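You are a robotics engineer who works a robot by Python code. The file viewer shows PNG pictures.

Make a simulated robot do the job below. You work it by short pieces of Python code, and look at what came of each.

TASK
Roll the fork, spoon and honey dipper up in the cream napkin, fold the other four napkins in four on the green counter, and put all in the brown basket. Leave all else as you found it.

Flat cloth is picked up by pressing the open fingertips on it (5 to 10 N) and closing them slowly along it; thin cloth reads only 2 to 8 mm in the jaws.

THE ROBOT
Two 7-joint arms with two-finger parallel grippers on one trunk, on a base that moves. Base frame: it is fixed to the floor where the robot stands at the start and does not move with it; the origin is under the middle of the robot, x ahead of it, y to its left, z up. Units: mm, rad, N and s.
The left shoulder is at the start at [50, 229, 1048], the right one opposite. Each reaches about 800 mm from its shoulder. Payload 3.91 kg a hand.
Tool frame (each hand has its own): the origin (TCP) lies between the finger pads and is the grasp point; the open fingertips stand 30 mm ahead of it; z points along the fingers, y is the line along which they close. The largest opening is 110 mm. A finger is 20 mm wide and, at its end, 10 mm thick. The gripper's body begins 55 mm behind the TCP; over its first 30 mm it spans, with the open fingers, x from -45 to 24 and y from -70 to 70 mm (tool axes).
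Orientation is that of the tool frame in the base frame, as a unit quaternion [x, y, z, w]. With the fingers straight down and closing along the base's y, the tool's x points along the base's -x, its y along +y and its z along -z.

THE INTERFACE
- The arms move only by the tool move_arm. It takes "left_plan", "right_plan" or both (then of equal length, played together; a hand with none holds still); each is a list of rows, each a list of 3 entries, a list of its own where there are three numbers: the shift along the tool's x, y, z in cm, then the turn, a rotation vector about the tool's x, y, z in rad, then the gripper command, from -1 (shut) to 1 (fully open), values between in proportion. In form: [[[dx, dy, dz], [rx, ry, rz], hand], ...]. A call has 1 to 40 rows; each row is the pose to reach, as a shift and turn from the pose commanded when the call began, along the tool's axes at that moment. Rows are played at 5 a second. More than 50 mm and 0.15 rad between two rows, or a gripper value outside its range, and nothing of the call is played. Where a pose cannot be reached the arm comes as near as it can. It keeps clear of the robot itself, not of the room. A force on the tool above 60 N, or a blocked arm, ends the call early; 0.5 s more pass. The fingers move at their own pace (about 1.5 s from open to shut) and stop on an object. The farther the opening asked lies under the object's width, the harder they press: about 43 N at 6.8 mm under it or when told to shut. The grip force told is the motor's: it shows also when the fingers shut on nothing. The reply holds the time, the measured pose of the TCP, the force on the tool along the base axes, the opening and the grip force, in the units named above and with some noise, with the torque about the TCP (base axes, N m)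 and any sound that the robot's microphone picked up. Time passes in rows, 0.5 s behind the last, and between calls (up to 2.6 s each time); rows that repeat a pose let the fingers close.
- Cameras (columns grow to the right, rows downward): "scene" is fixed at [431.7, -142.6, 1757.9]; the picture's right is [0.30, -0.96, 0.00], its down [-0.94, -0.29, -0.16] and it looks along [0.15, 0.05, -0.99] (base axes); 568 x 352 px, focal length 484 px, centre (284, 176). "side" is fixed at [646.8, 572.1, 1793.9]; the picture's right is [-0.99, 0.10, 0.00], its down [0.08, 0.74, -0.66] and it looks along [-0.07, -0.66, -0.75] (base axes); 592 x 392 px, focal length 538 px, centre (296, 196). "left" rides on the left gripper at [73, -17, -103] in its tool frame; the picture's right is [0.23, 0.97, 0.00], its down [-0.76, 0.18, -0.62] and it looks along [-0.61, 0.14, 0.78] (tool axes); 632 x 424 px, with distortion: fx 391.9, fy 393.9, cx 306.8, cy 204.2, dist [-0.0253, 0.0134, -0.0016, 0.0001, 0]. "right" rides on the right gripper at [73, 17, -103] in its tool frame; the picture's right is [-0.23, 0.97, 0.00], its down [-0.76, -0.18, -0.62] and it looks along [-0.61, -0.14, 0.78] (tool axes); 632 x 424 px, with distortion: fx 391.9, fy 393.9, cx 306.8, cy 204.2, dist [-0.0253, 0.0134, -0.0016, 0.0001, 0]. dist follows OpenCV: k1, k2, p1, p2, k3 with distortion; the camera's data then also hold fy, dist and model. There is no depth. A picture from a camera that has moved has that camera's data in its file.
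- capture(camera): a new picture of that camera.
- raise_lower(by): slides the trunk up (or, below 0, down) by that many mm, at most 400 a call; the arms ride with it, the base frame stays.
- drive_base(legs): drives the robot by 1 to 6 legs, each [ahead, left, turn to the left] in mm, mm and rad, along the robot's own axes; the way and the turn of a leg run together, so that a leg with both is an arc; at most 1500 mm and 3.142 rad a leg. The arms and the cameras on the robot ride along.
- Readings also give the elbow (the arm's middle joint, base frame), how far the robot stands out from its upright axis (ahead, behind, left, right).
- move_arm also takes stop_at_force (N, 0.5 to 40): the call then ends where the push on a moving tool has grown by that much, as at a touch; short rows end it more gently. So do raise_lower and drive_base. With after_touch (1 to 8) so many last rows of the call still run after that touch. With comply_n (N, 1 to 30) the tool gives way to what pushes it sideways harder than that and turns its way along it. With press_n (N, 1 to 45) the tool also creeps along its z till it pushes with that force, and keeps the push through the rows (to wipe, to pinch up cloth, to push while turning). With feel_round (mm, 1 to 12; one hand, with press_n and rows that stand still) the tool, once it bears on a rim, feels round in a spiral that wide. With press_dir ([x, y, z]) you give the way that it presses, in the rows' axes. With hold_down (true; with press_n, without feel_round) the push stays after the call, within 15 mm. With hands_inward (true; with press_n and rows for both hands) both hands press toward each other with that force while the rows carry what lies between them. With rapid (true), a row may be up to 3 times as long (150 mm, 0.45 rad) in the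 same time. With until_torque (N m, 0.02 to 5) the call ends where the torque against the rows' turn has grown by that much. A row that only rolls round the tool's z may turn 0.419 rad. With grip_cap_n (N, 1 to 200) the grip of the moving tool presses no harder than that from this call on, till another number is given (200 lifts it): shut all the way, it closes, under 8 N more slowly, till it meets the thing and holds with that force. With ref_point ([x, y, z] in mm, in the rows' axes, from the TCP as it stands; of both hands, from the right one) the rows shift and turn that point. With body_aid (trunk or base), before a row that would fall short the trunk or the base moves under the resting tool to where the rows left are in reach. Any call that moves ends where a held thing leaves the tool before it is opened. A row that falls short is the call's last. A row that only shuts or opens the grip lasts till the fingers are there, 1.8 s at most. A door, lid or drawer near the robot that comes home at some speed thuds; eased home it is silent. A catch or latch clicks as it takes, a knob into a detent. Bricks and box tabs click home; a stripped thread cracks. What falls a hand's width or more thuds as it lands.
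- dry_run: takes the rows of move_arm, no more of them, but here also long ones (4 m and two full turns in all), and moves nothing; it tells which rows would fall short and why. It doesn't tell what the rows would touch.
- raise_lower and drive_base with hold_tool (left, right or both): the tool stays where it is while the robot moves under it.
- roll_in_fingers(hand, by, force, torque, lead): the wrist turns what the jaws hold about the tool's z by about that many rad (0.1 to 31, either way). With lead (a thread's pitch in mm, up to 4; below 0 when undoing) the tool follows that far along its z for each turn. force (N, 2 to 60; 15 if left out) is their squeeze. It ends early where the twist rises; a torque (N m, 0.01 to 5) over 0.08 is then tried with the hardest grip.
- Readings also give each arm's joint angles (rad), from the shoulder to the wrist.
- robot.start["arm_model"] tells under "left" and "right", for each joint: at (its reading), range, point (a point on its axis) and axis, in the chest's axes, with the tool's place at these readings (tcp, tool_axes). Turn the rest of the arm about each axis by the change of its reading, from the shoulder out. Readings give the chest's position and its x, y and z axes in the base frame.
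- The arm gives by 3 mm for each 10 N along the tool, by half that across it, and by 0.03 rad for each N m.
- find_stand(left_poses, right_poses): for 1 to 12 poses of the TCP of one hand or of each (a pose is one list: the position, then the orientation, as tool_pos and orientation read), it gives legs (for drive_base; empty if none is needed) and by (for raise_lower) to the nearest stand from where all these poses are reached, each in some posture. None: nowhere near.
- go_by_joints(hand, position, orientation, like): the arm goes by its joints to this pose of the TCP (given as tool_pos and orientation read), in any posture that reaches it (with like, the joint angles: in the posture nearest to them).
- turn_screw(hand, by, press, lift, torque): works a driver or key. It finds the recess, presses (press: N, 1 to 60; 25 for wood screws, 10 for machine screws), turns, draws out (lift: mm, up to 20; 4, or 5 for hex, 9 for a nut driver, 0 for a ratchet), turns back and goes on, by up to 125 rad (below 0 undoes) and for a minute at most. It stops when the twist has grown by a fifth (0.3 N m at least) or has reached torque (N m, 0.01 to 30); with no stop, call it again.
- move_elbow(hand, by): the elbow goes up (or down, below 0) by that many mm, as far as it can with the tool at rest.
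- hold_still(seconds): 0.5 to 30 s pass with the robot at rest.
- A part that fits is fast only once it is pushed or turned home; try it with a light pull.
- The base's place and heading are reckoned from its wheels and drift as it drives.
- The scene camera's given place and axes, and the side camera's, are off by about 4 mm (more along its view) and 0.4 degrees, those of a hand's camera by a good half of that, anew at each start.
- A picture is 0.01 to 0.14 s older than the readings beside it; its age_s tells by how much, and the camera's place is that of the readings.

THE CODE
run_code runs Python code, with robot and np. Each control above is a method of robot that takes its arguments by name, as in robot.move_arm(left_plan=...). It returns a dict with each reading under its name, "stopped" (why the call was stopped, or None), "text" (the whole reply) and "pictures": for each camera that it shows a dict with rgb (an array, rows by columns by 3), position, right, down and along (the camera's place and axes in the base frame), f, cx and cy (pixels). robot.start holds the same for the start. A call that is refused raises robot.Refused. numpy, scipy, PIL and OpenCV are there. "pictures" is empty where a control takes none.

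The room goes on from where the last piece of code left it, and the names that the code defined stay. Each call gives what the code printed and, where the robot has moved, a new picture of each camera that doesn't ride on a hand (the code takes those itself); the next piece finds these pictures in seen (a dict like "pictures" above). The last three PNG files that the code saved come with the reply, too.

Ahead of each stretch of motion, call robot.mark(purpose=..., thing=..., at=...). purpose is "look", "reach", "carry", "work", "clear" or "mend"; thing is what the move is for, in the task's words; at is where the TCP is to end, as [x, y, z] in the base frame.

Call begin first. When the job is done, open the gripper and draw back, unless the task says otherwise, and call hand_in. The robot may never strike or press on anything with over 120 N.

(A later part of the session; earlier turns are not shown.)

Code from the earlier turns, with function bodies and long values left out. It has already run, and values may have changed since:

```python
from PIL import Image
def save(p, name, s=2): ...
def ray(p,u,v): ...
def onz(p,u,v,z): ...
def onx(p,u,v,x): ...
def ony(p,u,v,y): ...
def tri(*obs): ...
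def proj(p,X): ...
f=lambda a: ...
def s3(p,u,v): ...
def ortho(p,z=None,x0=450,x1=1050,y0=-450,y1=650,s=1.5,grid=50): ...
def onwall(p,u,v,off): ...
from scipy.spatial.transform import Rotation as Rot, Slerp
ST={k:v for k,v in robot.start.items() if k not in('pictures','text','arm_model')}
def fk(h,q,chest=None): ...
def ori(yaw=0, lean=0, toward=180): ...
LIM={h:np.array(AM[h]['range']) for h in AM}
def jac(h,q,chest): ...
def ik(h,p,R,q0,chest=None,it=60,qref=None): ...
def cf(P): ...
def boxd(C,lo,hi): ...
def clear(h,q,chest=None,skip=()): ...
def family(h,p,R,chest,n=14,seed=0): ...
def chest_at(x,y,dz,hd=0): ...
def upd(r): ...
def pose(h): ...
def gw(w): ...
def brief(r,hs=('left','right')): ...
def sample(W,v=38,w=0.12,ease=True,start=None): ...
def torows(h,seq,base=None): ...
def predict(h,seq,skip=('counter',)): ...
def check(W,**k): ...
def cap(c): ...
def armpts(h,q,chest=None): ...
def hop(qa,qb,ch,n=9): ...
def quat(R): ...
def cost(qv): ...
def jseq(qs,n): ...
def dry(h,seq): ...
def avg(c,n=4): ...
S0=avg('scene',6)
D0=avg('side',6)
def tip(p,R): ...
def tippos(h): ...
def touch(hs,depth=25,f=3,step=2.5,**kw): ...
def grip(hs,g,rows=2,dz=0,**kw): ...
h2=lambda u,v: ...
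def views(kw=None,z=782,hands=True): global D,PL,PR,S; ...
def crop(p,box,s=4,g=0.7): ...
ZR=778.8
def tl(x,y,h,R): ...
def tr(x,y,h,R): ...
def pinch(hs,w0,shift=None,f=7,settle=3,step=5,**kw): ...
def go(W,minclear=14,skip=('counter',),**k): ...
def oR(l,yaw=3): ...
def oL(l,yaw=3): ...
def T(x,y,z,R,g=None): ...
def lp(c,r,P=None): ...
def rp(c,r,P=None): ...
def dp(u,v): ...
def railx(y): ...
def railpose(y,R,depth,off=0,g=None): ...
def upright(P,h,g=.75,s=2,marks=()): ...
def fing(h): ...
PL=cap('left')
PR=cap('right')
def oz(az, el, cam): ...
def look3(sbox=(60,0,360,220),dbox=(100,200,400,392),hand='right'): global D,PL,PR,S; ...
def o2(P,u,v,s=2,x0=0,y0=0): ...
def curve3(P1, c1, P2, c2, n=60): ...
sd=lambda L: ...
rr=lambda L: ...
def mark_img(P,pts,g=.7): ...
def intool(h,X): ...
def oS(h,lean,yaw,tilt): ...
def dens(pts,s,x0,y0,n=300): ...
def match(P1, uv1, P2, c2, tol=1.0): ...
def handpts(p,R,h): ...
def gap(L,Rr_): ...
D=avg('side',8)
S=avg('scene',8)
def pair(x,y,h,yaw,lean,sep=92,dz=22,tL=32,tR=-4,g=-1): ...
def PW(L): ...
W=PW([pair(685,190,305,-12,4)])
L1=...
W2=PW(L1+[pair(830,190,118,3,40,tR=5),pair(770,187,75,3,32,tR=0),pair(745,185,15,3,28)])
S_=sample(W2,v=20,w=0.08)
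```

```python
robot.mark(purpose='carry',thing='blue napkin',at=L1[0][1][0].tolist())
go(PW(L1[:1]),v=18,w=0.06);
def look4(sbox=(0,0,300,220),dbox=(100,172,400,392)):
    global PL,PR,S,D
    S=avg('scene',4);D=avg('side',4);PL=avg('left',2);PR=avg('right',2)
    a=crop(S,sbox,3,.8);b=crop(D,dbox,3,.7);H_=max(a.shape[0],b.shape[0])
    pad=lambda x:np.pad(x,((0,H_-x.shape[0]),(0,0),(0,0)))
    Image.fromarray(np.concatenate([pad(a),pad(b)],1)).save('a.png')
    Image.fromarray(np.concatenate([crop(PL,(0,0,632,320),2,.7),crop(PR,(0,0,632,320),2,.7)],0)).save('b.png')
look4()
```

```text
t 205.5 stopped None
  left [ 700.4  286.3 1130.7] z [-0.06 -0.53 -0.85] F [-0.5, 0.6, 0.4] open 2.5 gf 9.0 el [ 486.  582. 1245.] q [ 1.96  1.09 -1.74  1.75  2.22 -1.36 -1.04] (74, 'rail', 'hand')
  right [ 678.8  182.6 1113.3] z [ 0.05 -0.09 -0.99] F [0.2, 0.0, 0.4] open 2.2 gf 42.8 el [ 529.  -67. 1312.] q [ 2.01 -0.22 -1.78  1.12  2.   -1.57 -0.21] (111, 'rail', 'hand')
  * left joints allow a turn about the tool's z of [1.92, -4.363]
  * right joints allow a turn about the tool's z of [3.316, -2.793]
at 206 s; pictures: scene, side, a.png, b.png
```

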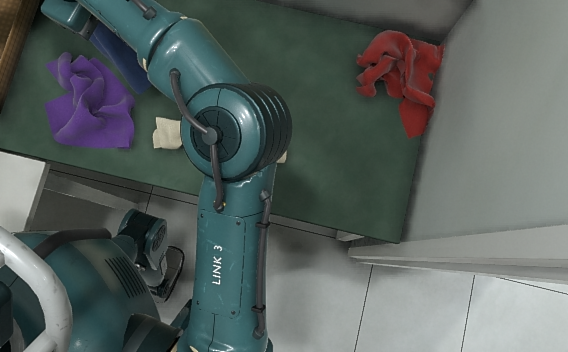

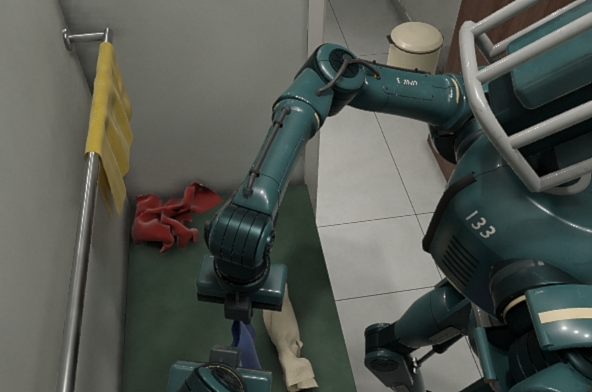

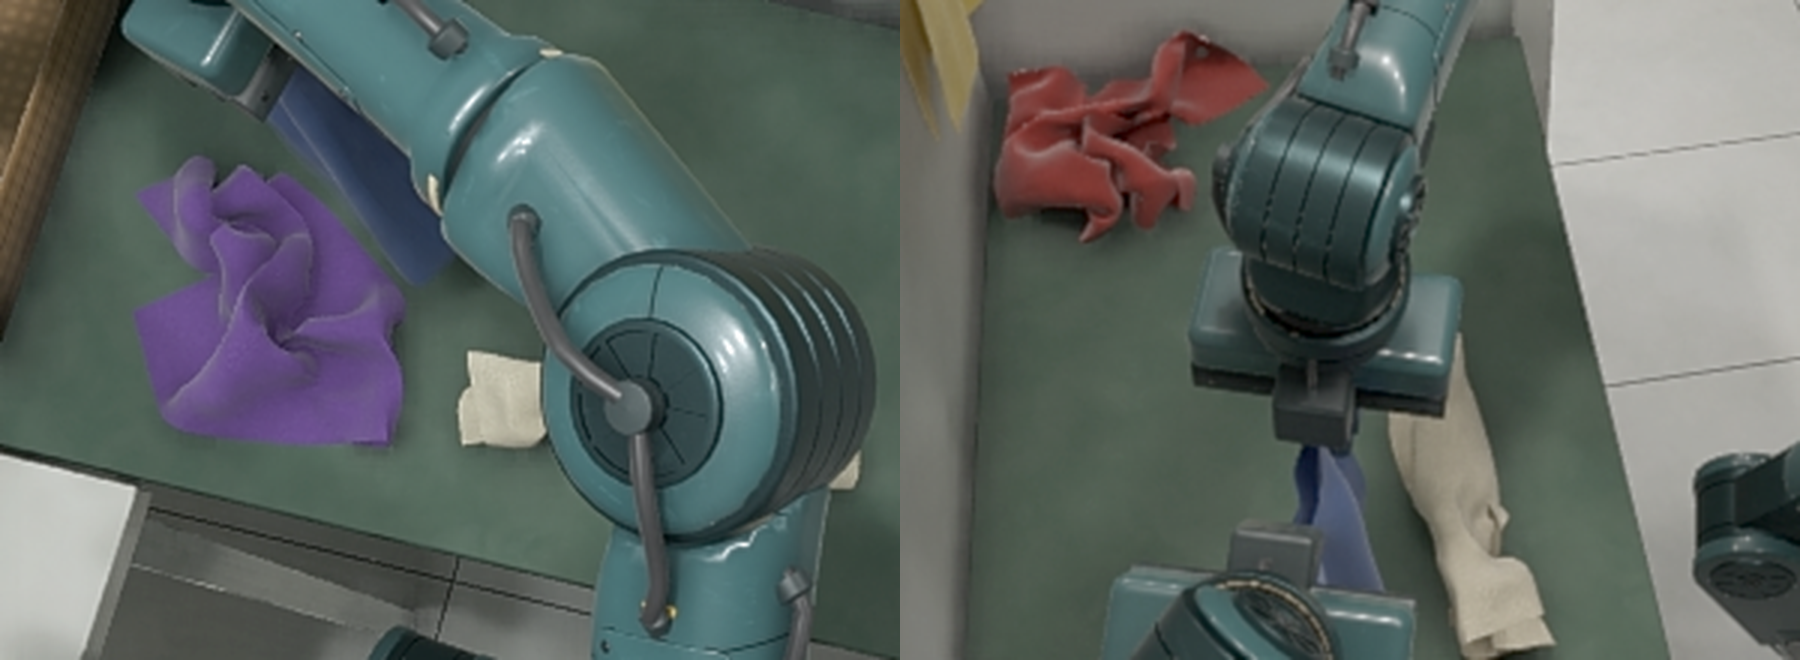

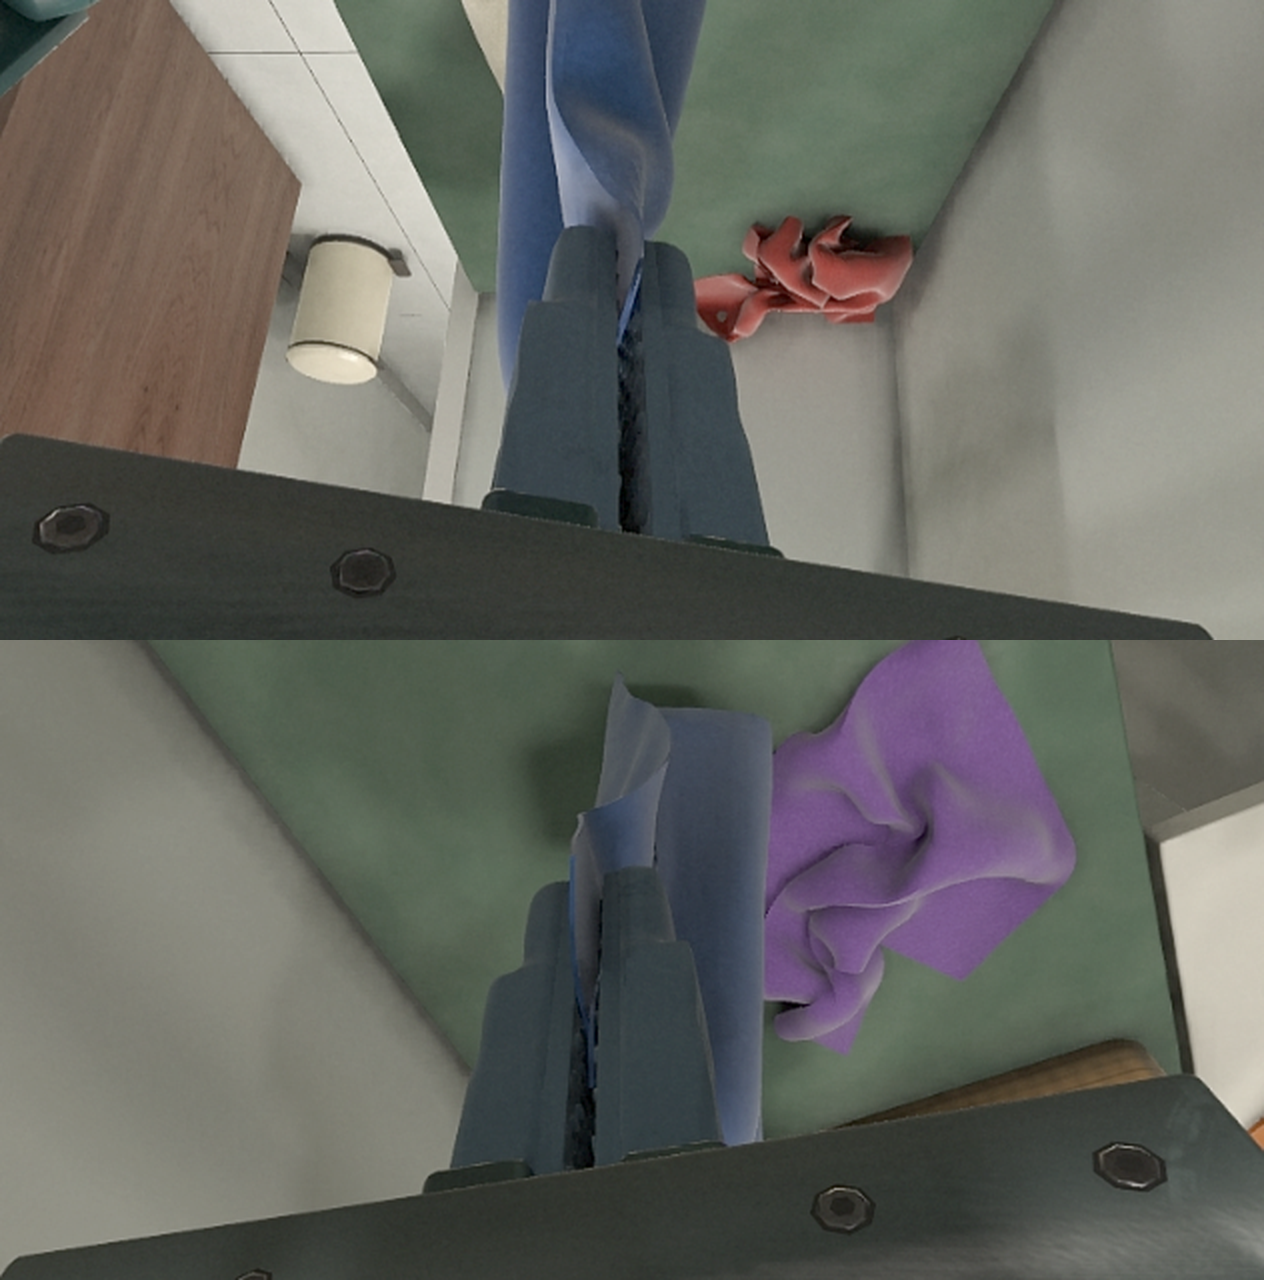

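```python
robot.mark(purpose='work',thing='blue napkin',at=L1[-1][1][0].tolist())
go(PW(L1[1:]),v=16,w=0.06);
look4()
```

```text
t 210.7 stopped None
  left [833.9 296.9 933.3] z [ 0.64 -0.5  -0.59] F [-2.4, -1.2, 1.4] open 2.5 gf 8.6 el [ 506.  572. 1168.] q [ 1.49  1.04 -1.93  1.69  1.03 -0.24 -0.6 ] (61, 'back', 'hand')
  right [849.5 189.1 918.9] z [ 0.7   0.18 -0.69] F [0.9, 5.3, 0.0] open 2.2 gf 43.5 el [ 555.  -71. 1164.] q [ 1.52 -0.22 -2.05  0.97  0.93 -0.72 -0.11] (64, 'back', 'hand')
  * left joints allow a turn about the tool's z of [4.538, -5.236]
  * right joints allow a turn about the tool's z of [3.84, -3.142]
at 211 s; pictures: scene, side, a.png, b.png
```

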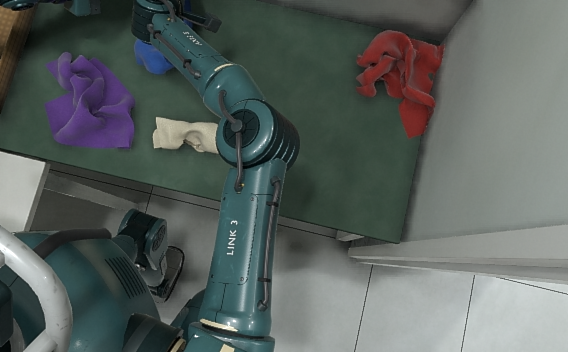

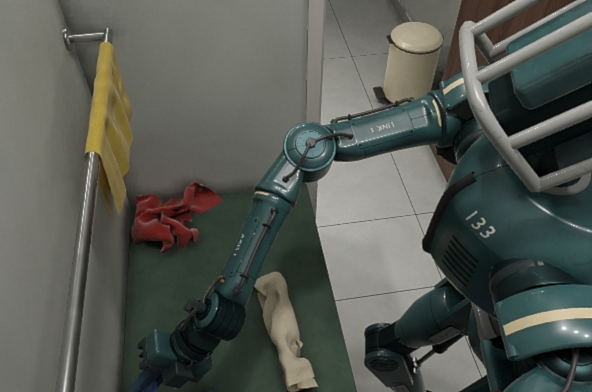

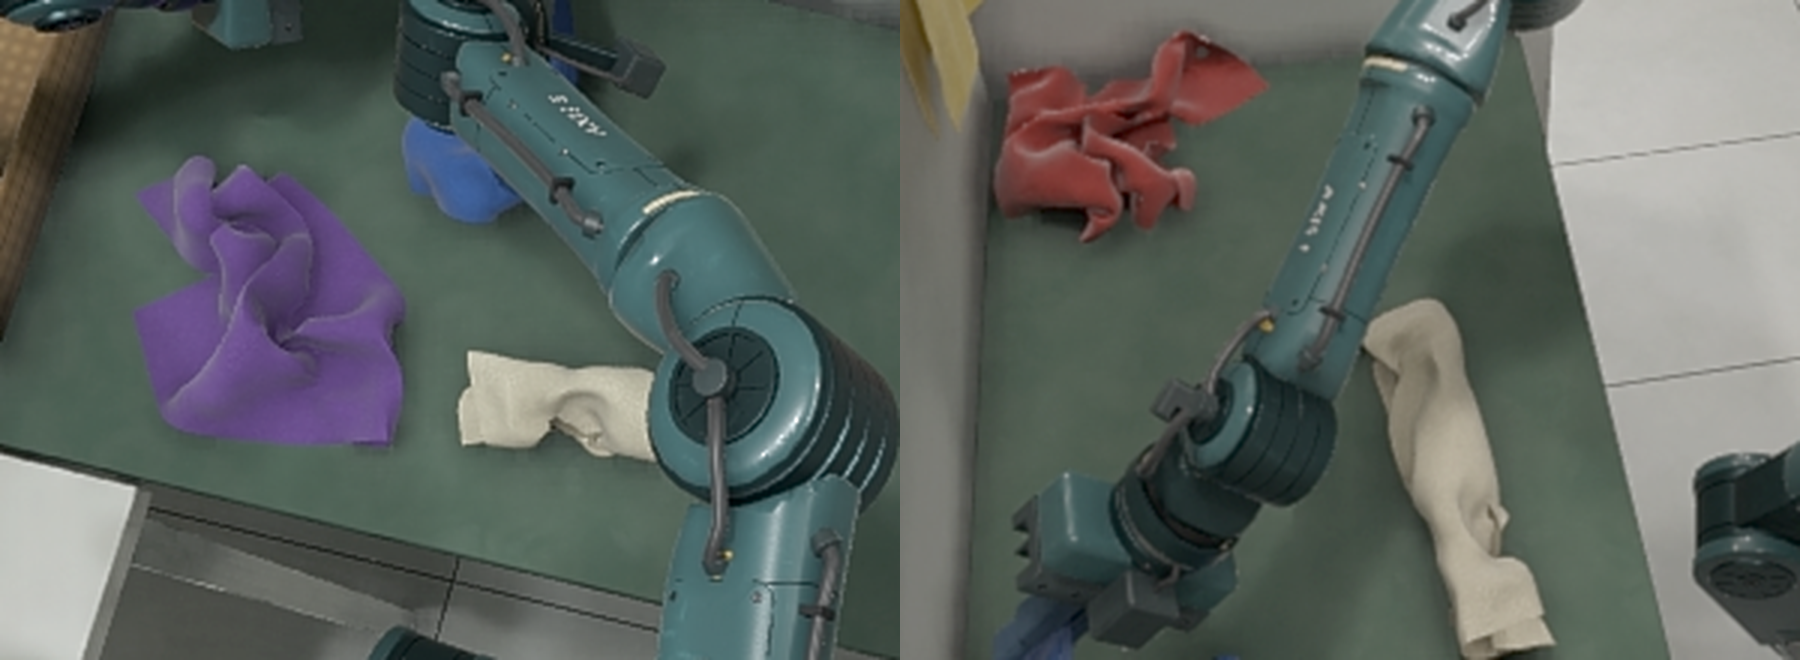

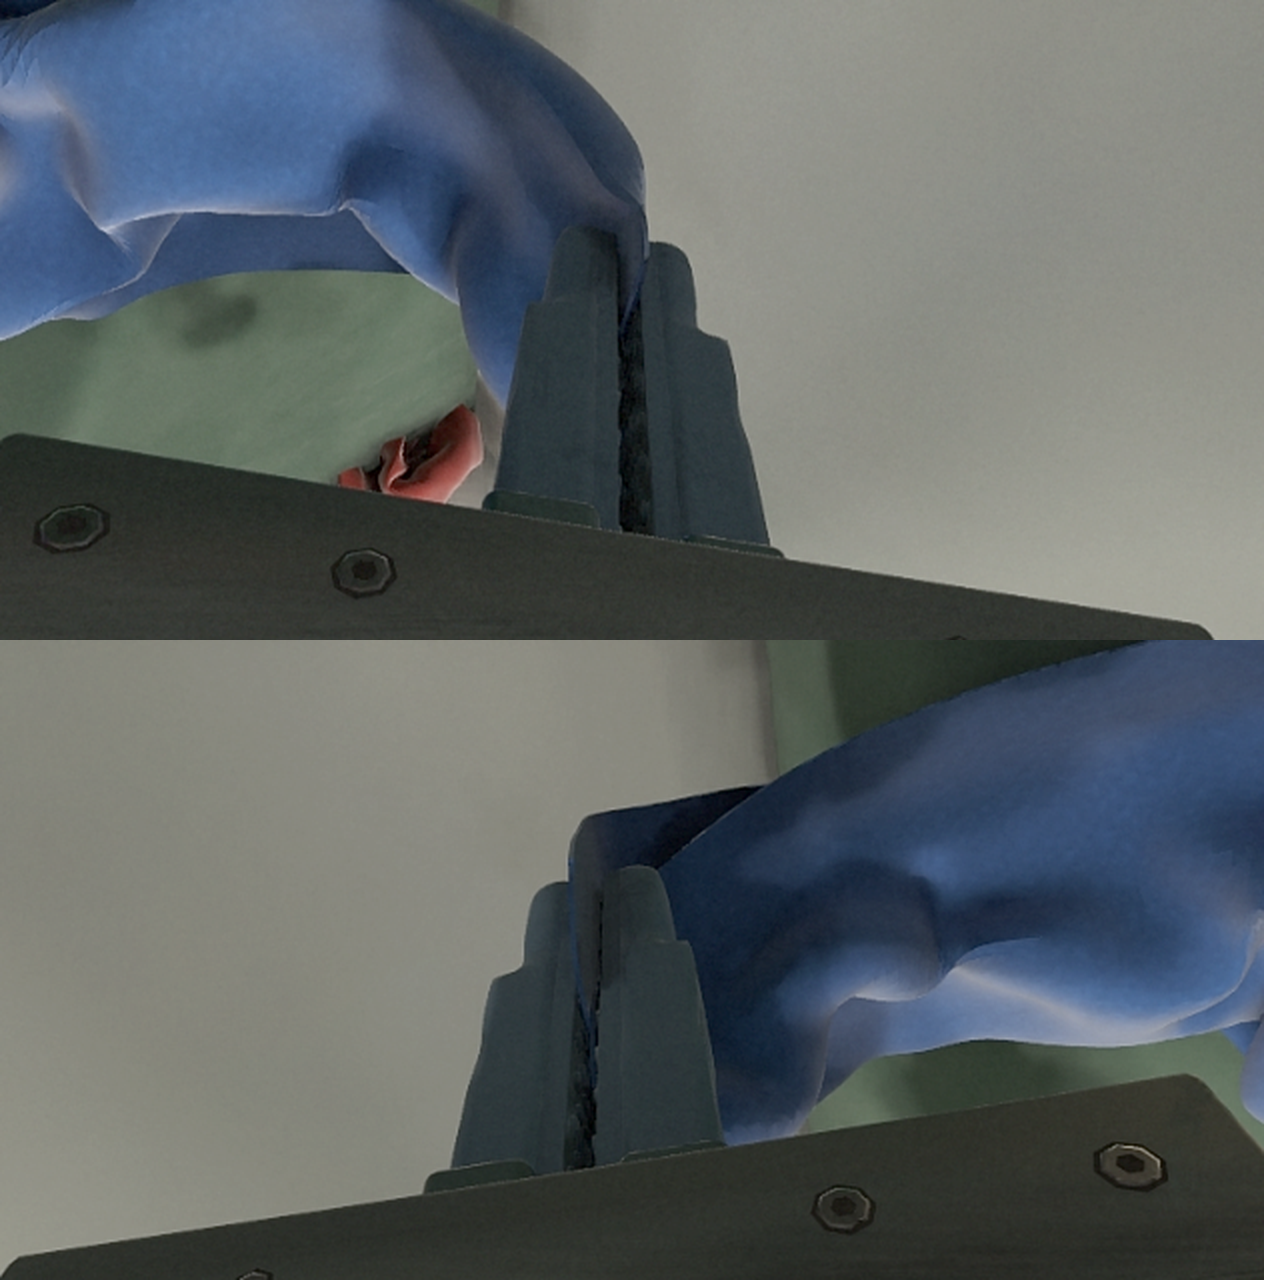

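```python
pl,Rl=pose('left');pr_,Rr=pose('right')
RLa=oS('left',0,30,80)
W={'left':[(pl-Rl[:,2]*4,Rl,gw(30)),(pl-Rl[:,2]*50+[-10,20,10],Rl,gw(45)),T(740,390,1000,oS('left',20,18,55),gw(50)),T(655,330,985,RLa,gw(55))],
   'right':[(pr_,Rr,-1),T(850,188,940,oR(48,8),-1),T(760,150,1110,oR(62,45),-1),T(690,125,1250,oR(78,82),-1)]}
S_=check(W,v=[10,30,38,38],w=0.11);print(min(gap(a,b) for a,b in zip(S_['left'],S_['right'])))
```

```text
left 18 rows {'clear': (60, 'basket', 'hand', 15), 'ikerr': np.float64(81.1), 'lim': np.float64(0.02), 'q': [2.22, 1.87, -2.55, 2.09, 2.84, -0.53, -1.88], 'el': [289.0, 640.0, 1126.0]}
right 18 rows {'clear': (37, 'frame', 'upper', 12), 'ikerr': np.float64(0.1), 'lim': np.float64(0.18), 'q': [2.38, 0.47, -2.32, 1.73, 0.77, 0.68, -0.28], 'el': [437.0, -270.0, 1383.0]}
dry: left hand would fall short: row 17, 18 (row 17: joint 3, 5 at its end (1 is at the shoulder); short by 13.0 mm and 0.052 rad; another posture of the arm reaches the last pose; with body_aid the robot looks for a place from which the rows are in reach)
66.2
at 211 s; pictures: scene, side
```

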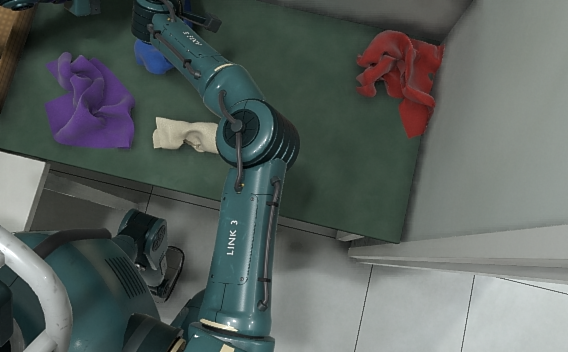

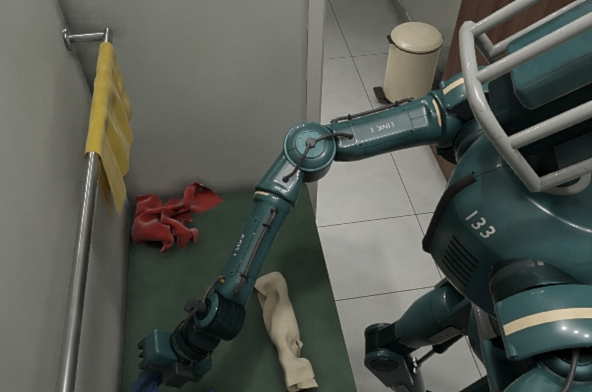

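```python
RLa=oS('left',22,22,60)
W={'left':[(pl-Rl[:,2]*4,Rl,gw(30)),(pl-Rl[:,2]*50+[-10,20,10],Rl,gw(45)),T(740,380,995,oS('left',28,14,50),gw(50)),T(680,350,1005,RLa,gw(55))],
   'right':[(pr_,Rr,-1),T(850,188,940,oR(48,8),-1),T(760,155,1110,oR(62,45),-1),T(690,135,1250,oR(78,82),-1)]}
S_=sample(W,v=[10,30,38,38],w=0.11);print(predict('left',S_['left']),predict('right',S_['right']))
robot.mark(purpose='mend',thing='blue napkin',at=W['right'][-1][0].tolist())
go(W,v=[10,30,38,38],w=0.11);
look4()
```

```text
{'clear': (61, 'back', 'hand', 0), 'ikerr': np.float64(0.1), 'lim': np.float64(0.37), 'q': [1.77, 1.74, -2.03, 2.14, 2.3, -0.49, -1.49], 'el': [310.0, 646.0, 1172.0]} {'clear': (40, 'frame', 'upper', 12), 'ikerr': np.float64(0.1), 'lim': np.float64(0.18), 'q': [2.37, 0.45, -2.3, 1.73, 0.78, 0.66, -0.28], 'el': [441.0, -265.0, 1383.0]}
t 215.0 stopped None
  left [ 665.5  372.7 1019.3] z [ 0.5  -0.73 -0.46] F [-2.5, 2.2, 0.7] open 53.0 gf 0.1 el [ 311.  646. 1178.] q [ 1.66  1.74 -1.94  2.14  2.34 -0.47 -1.52] (103, 'basket', 'hand')
  right [ 686.5  104.1 1256.6] z [ 0.14  0.97 -0.2 ] F [0.1, 2.2, 1.6] open 2.2 gf 42.8 el [ 444. -274. 1373.] q [ 2.33  0.48 -2.25  1.73  0.7   0.63 -0.23] (37, 'frame', 'upper')
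  * left joints allow a turn about the tool's z of [1.571, -4.712]
  * right joints allow a turn about the tool's z of [3.491, -4.014]
at 217 s; pictures: scene, side, a.png, b.png
```

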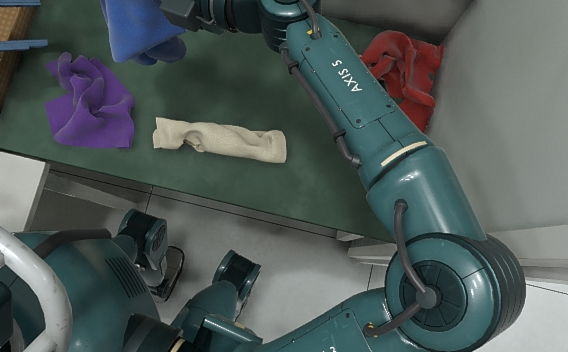

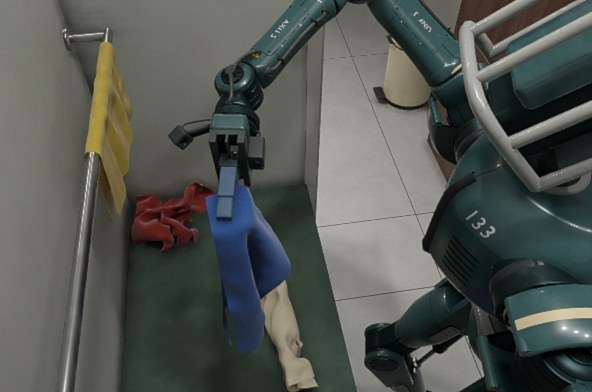

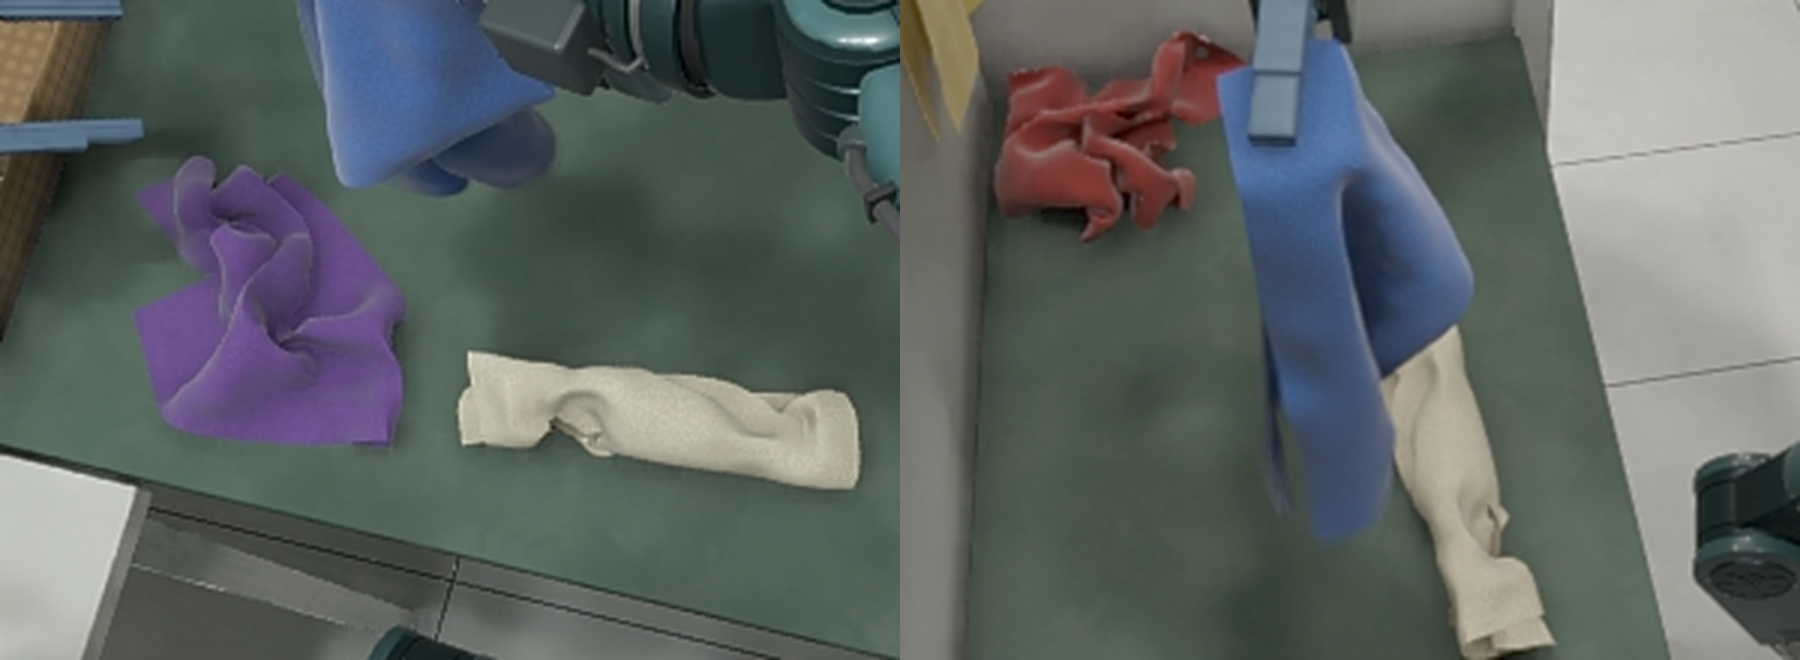

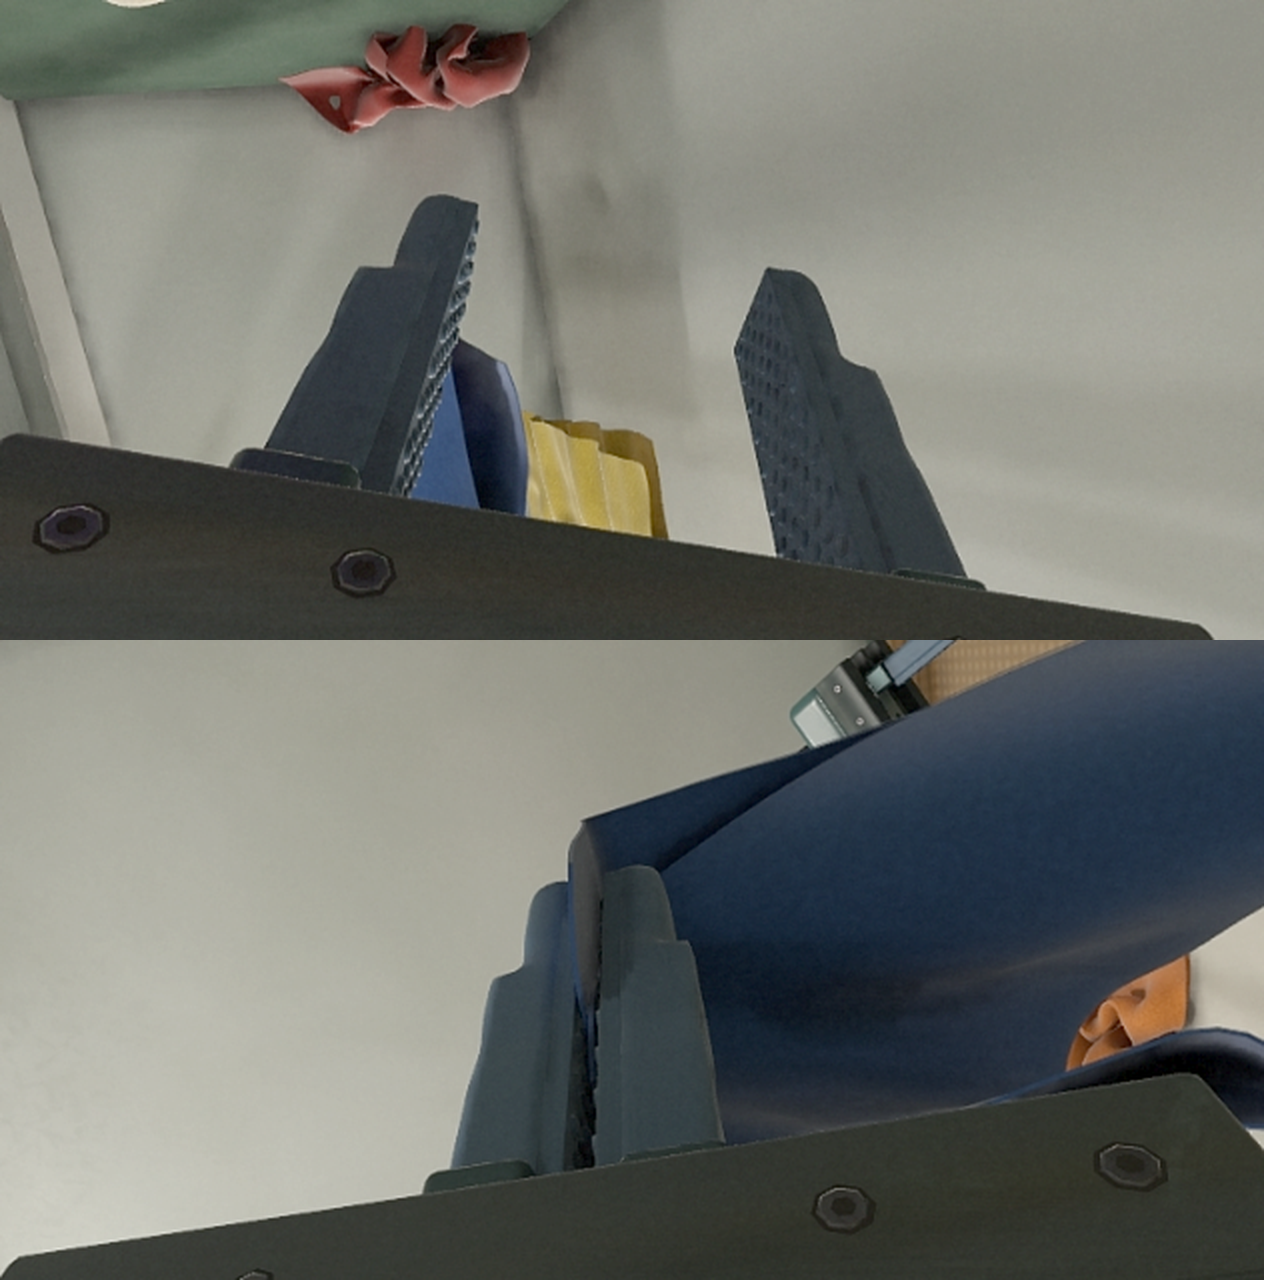

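```python
PR=avg('right',4)
Image.fromarray(crop(PR,(0,0,632,424),2,.7)).save('a.png')
Image.fromarray(crop(PR,(500,130,632,260),7,.7)).save('b.png')
for z in (900,783,750,400,0): print(z,onz(PR,565,195,z),onz(PR,535,205,z),onz(PR,595,165,z))
print(PR['position'])
Image.fromarray(np.concatenate([crop(S0,(0,0,568,352),2,.8),crop(D0,(0,0,568,392),2,.8)],0)).save('c.png')
```

```text
900 [397.86667209 411.35538464 900.        ] [347.92213434 471.70798611 900.        ] [463.41426087 367.82028385 900.        ]
783 [285.33835626 548.25233079 783.        ] [219.17085649 628.2086368  783.        ] [372.17708298 490.57617838 783.        ]
750 [253.59960051 586.86428997 750.        ] [182.85639351 672.34984596 750.        ] [346.44351998 525.19963581 750.        ]
400 [-83.02356653 996.38506905 400.        ] [-202.29700177 1140.51418561  400.        ] [ 73.51179124 892.41812372 400.        ]
0 [-467.73575743 1464.40881657    0.        ] [-642.47231066 1675.5591452     0.        ] [-238.41018448 1312.09639562    0.        ]
[ 744.3  -10.1 1260.2]
at 217 s; pictures: a.png, b.png, c.png
```

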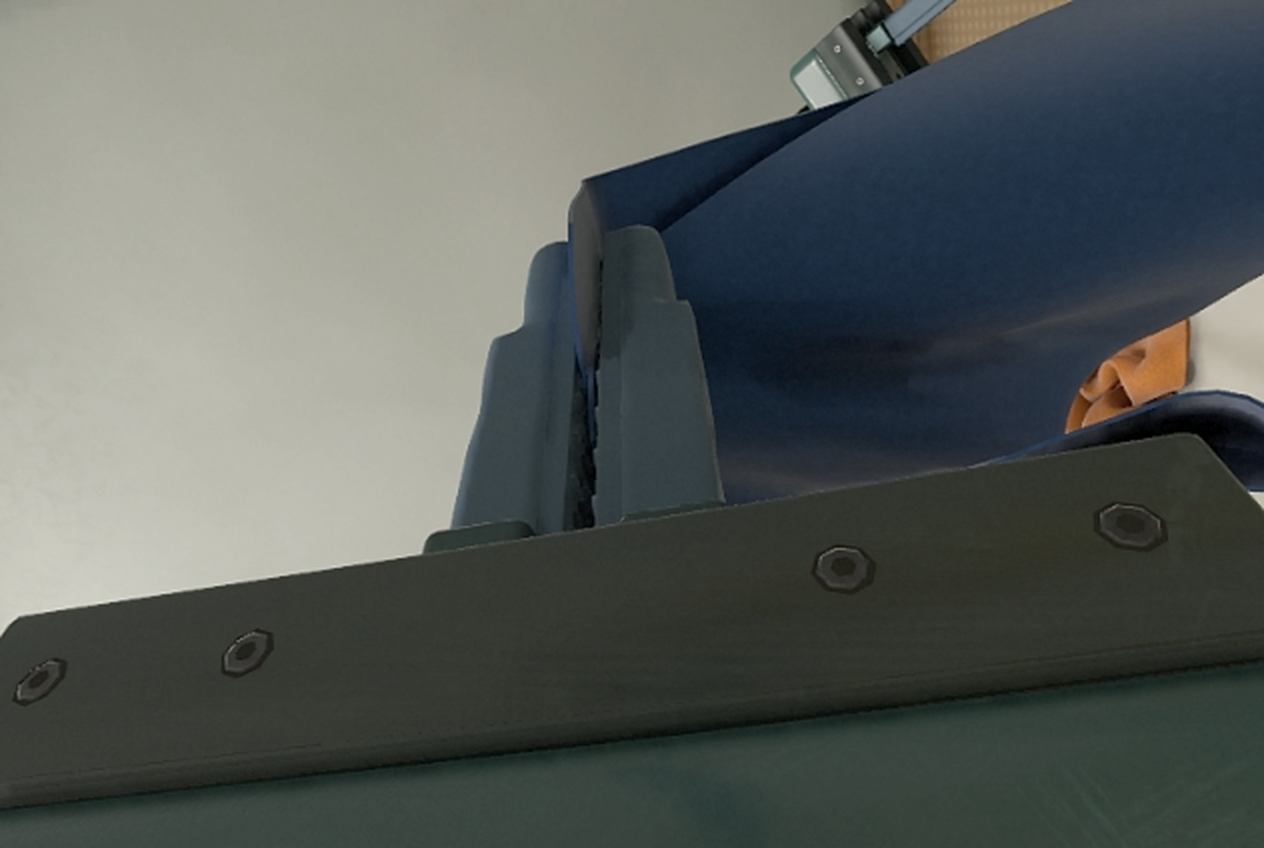

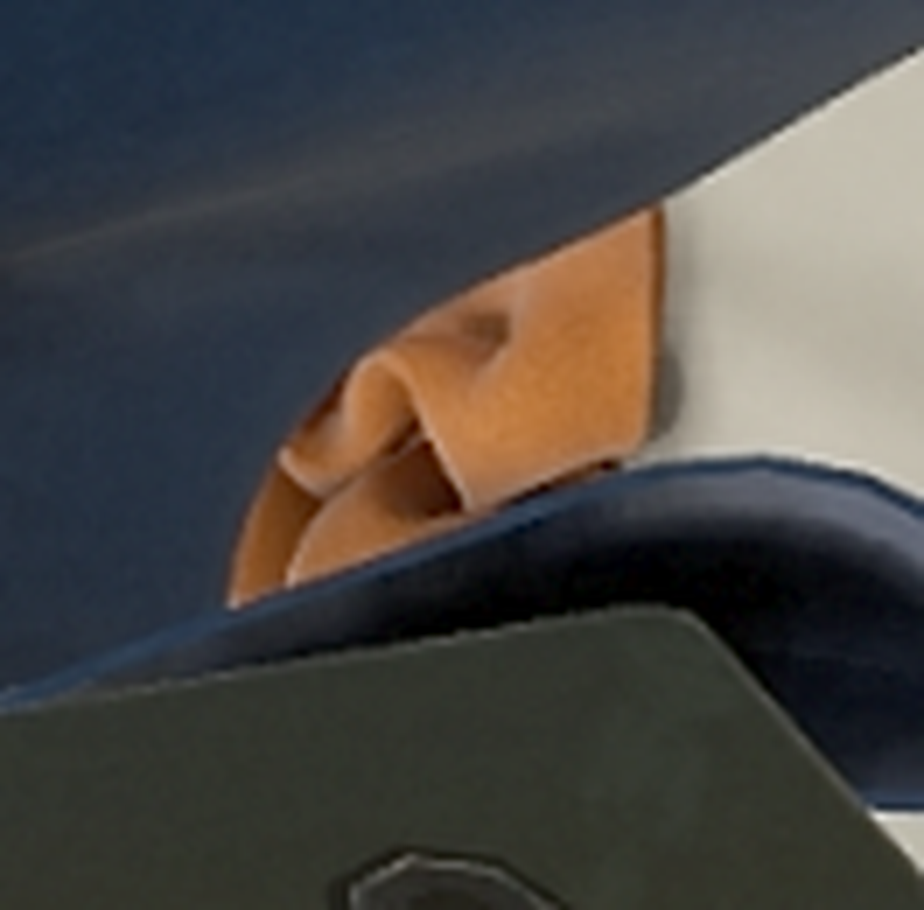

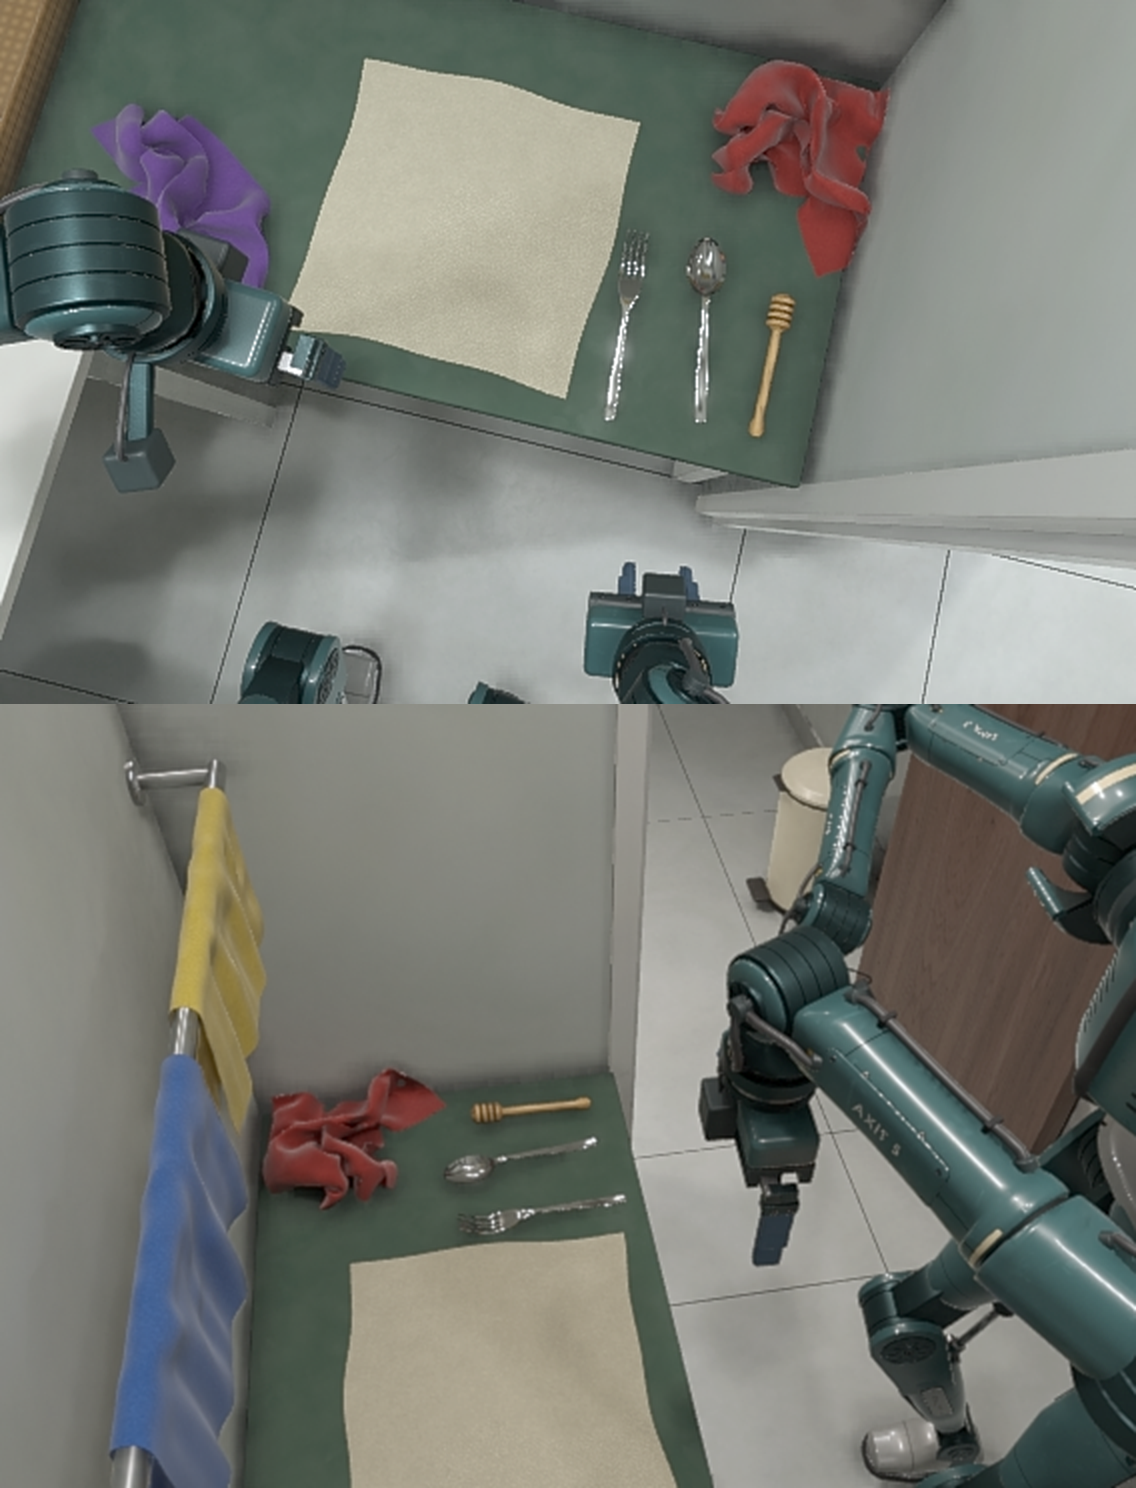

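```python
print(robot.start.keys(), robot.start['pictures'].keys())
print(robot.start['text'][:3000])
pics={k:v for k,v in globals().items() if isinstance(v,dict) and 'rgb' in v}
for k,v in pics.items(): print(k,np.round(v['position']),np.round(v['along'],2),v['rgb'].shape)
```

```text
dict_keys(['stopped', 'text', 'clock', 'left_tool_pos', 'left_orientation', 'left_force', 'left_ft_torque', 'left_opening', 'left_grip_force', 'left_joint angles', 'left_elbow', 'right_tool_pos', 'right_orientation', 'right_force', 'right_ft_torque', 'right_opening', 'right_grip_force', 'right_joint angles', 'right_elbow', 'trunk travel left (down, up)', 'robot x, y, heading', 'stands out', 'chest position', 'chest axes', 'pictures', 'arm_model']) dict_keys(['scene', 'right', 'left', 'side'])
clock: 0.0
left_tool_pos: [471.8, 91.3, 1008.2]
left_orientation: [0.001, 1.0, -0.003, 0.003]
left_force: [0.0, 0.0, 0.0]
left_ft_torque: [0.0, 0.0, 0.0]
left_opening: 110.0
left_grip_force: 0.0
left_joint angles: [1.937, 0.456, -1.604, 1.532, 1.894, -1.702, 1.094]
left_elbow: [317.9, 346.9, 1150.0]
right_tool_pos: [329.9, -598.8, 980.3]
right_orientation: [0.001, 1.0, 0.0, -0.004]
right_force: [0.0, 0.0, 0.0]
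right_ft_torque: [0.0, 0.0, 0.0]
right_opening: 110.0
right_grip_force: 0.1
right_joint angles: [1.918, 0.162, 1.511, 1.466, 1.223, 1.607, 1.499]
right_elbow: [334.0, -298.9, 1153.1]
trunk travel left (down, up): [-268.0, 235.0]
robot x, y, heading: [-3.5, 1.2, -0.003]
stands out: [520.0, 300.0, 410.0, 670.0]
chest position: [-0.0, -0.0, 1048.5]
chest axes: [[1.0, 0.0, 0.0], [0.0, 1.0, 0.0], [0.0, 0.0, 1.0]]
S [ 432. -143. 1758.] [ 0.15  0.05 -0.99] (352, 568, 3)
D [ 647.  572. 1794.] [-0.07 -0.66 -0.75] (392, 592, 3)
L [ 398.   75. 1110.] [ 0.61  0.14 -0.78] (424, 632, 3)
P [ 647.  572. 1794.] [-0.07 -0.66 -0.75] (392, 592, 3)
A [ 754.  370. 1344.] [ 0.61 -0.58 -0.55] (424, 632, 3)
S0 [ 432. -143. 1758.] [ 0.15  0.05 -0.99] (352, 568, 3)
D0 [ 647.  572. 1794.] [-0.07 -0.66 -0.75] (392, 592, 3)
PR [ 744.  -10. 1260.] [-0.49  0.87 -0.02] (424, 632, 3)
PL [ 607.  484. 1001.] [ 0.45 -0.88  0.18] (424, 632, 3)
S1 [ 432. -143. 1758.] [ 0.15  0.05 -0.99] (352, 568, 3)
PR2 [ 527. -236.  877.] [ 0.86  0.06 -0.5 ] (424, 632, 3)
B [ 558. -124.  911.] [ 0.12  0.61 -0.78] (424, 632, 3)
P_old [ 569.  246. 1212.] [ 0.69 -0.69 -0.22] (424, 632, 3)
at 217 s; pictures: none, as the robot has not moved
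```

```python
CAMP={'left':(np.array([73,-17,-103.]),np.array([0.23,0.97,0]),np.array([-0.76,0.18,-0.62]),np.array([-0.61,0.14,0.78])),
      'right':(np.array([73,17,-103.]),np.array([-0.23,0.97,0]),np.array([-0.76,-0.18,-0.62]),np.array([-0.61,-0.14,0.78]))}
def camat(h,p,R):
    c,r_,d_,a_=CAMP[h];return dict(position=p+R@c,right=R@r_,down=R@d_,along=R@a_,f=391.9,cx=306.8,cy=204.2)
G=np.array([(x,y,783) for x in np.arange(-150,460,50) for y in np.arange(400,1000,50)],float)
GB=np.array([(x,y,800) for x in np.arange(540,890,50) for y in np.arange(520,800,50)],float)
def vis(q,G):
    t,R,P,A=fk('left',q);C=camat('left',t,R);uv=proj(C,G);dd=(G-C['position'])@C['along']
    ok=(dd>50)&(uv[:,0]>5)&(uv[:,0]<627)&(uv[:,1]>3)&(uv[:,1]<210+uv[:,0]*0.15)
    pts,rad,nm=armpts('left',q);m=[i for i,n_ in enumerate(nm) if n_!='hand'];pts=np.r_[pts[m],[P[1]],[[229,111,1100]],[[229,111,900]]];rad=np.r_[np.array(rad)[m],90,220,200]
    d=G-C['position'];L_=np.linalg.norm(d,axis=1);d/=L_[:,None];v=pts-C['position'];s=d@v.T
    dist=np.sqrt(np.maximum((v**2).sum(1)[None]-s**2,0));ok&=~((dist<rad[None])&(s>0)&(s<L_[:,None])).any(1)
    return ok
q0=np.array(ST['left_joint angles']);rs=np.random.RandomState(0);res=[]
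for i in range(14000):
    q=np.clip(q0+rs.randn(7)*np.array([.5,.5,.5,.5,.9,.8,1.3]),LIM['left'][:,0]+.1,LIM['left'][:,1]-.1)
    t,R,P,A=fk('left',q)
    if t[2]<950 or t[1]<380: continue
    v=vis(q,G).mean()
    if v<.4 or clear('left',q)[0]<60: continue
    res.append((v+0.3*vis(q,GB).mean()-0.08*np.linalg.norm(q-q0),v,vis(q,GB).mean(),q,t,R))
res.sort(key=lambda x:-x[0])
for x in res[:8]: print(np.round(x[:3],2),x[3].round(2),x[4].round(),x[5][:,2].round(2),x[5][:,0].round(2))
```

```text
[0.75 0.9  0.  ] [ 1.87  1.11 -2.22  2.41  1.59 -1.91 -2.27] [490. 425. 972.] [-0.3   0.59 -0.75] [ 0.76 -0.32 -0.56]
[0.57 0.71 0.  ] [ 1.45  1.42 -1.51  2.41  1.84 -1.91 -2.14] [ 475.  404. 1004.] [-0.43  0.18 -0.88] [ 0.88 -0.12 -0.46]
[0.55 0.65 0.24] [ 2.1   0.91 -2.29  1.81  1.66 -1.82 -2.6 ] [ 669.  443. 1029.] [-0.23  0.52 -0.82] [ 0.9  -0.21 -0.39]
[0.55 0.68 0.17] [ 1.59  1.35 -1.74  1.22  1.68 -1.91 -2.65] [639. 634. 978.] [-0.45 -0.06 -0.89] [ 0.78  0.47 -0.43]
[0.48 0.63 0.  ] [ 2.21  1.42 -2.05  2.11  1.9  -1.91 -2.56] [ 566.  443. 1066.] [-0.29  0.07 -0.95] [ 0.92 -0.24 -0.3 ]
[0.47 0.63 0.  ] [ 1.68  1.62 -1.92  1.83  1.94 -1.89 -2.9 ] [512. 525. 967.] [-0.61 -0.22 -0.76] [ 0.79 -0.19 -0.58]
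[0.43 0.58 0.02] [ 1.62  1.74 -1.64  1.89  1.53 -1.91 -2.52] [ 545.  607. 1002.] [-0.32  0.11 -0.94] [ 0.89  0.36 -0.26]
[0.4  0.54 0.  ] [ 2.14  1.32 -1.92  2.41  1.81 -1.91 -2.09] [ 533.  400. 1068.] [-0.1   0.27 -0.96] [ 0.98 -0.12 -0.14]
at 217 s; pictures: none, as the robot has not moved
```

```python
Rk=oz(122,-54,[0.85,-0.27,-0.45]);pk=np.array([520,430,1000.])
W={'left':[(np.array([600,400,1015.]),Slerp([0,1],Rot.from_matrix([pose('left')[1],Rk]))(0.5).as_matrix(),gw(80)),(pk,Rk,gw(100))]}
S_=sample(W);pr=predict('left',S_['left']);print(len(S_['left']),pr,vis(np.array(pr['q']),G).mean())
if pr['ikerr']<1:
    robot.mark(purpose='look',thing='the other four napkins',at=pk.tolist())
    go(W);PW1=avg('left',3);Image.fromarray(crop(PW1,(0,0,632,330),2,.8)).save('a.png')
    Image.fromarray(ortho(PW1,783,-300,600,300,1300,1.2,100)).save('b.png')
```

```text
23 {'clear': (105, 'basket', 'hand', 0), 'ikerr': np.float64(0.3), 'lim': np.float64(0.02), 'q': [1.85, 1.22, -2.02, 2.33, 1.64, -1.99, -2.3], 'el': [460.0, 605.0, 1214.0]} 0.8653846153846154
t 222.1 stopped None
  left [ 520.6  430.3 1000.2] z [-0.31  0.5  -0.81] F [0.3, -0.5, -0.1] open 101.1 gf 0.0 el [ 459.  605. 1208.] q [ 1.78  1.23 -1.95  2.34  1.63 -2.01 -2.3 ] (188, 'basket', 'hand')
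  * left joints allow a turn about the tool's z of [0.698, -5.236]
at 222 s; pictures: scene, side, a.png, b.png
```

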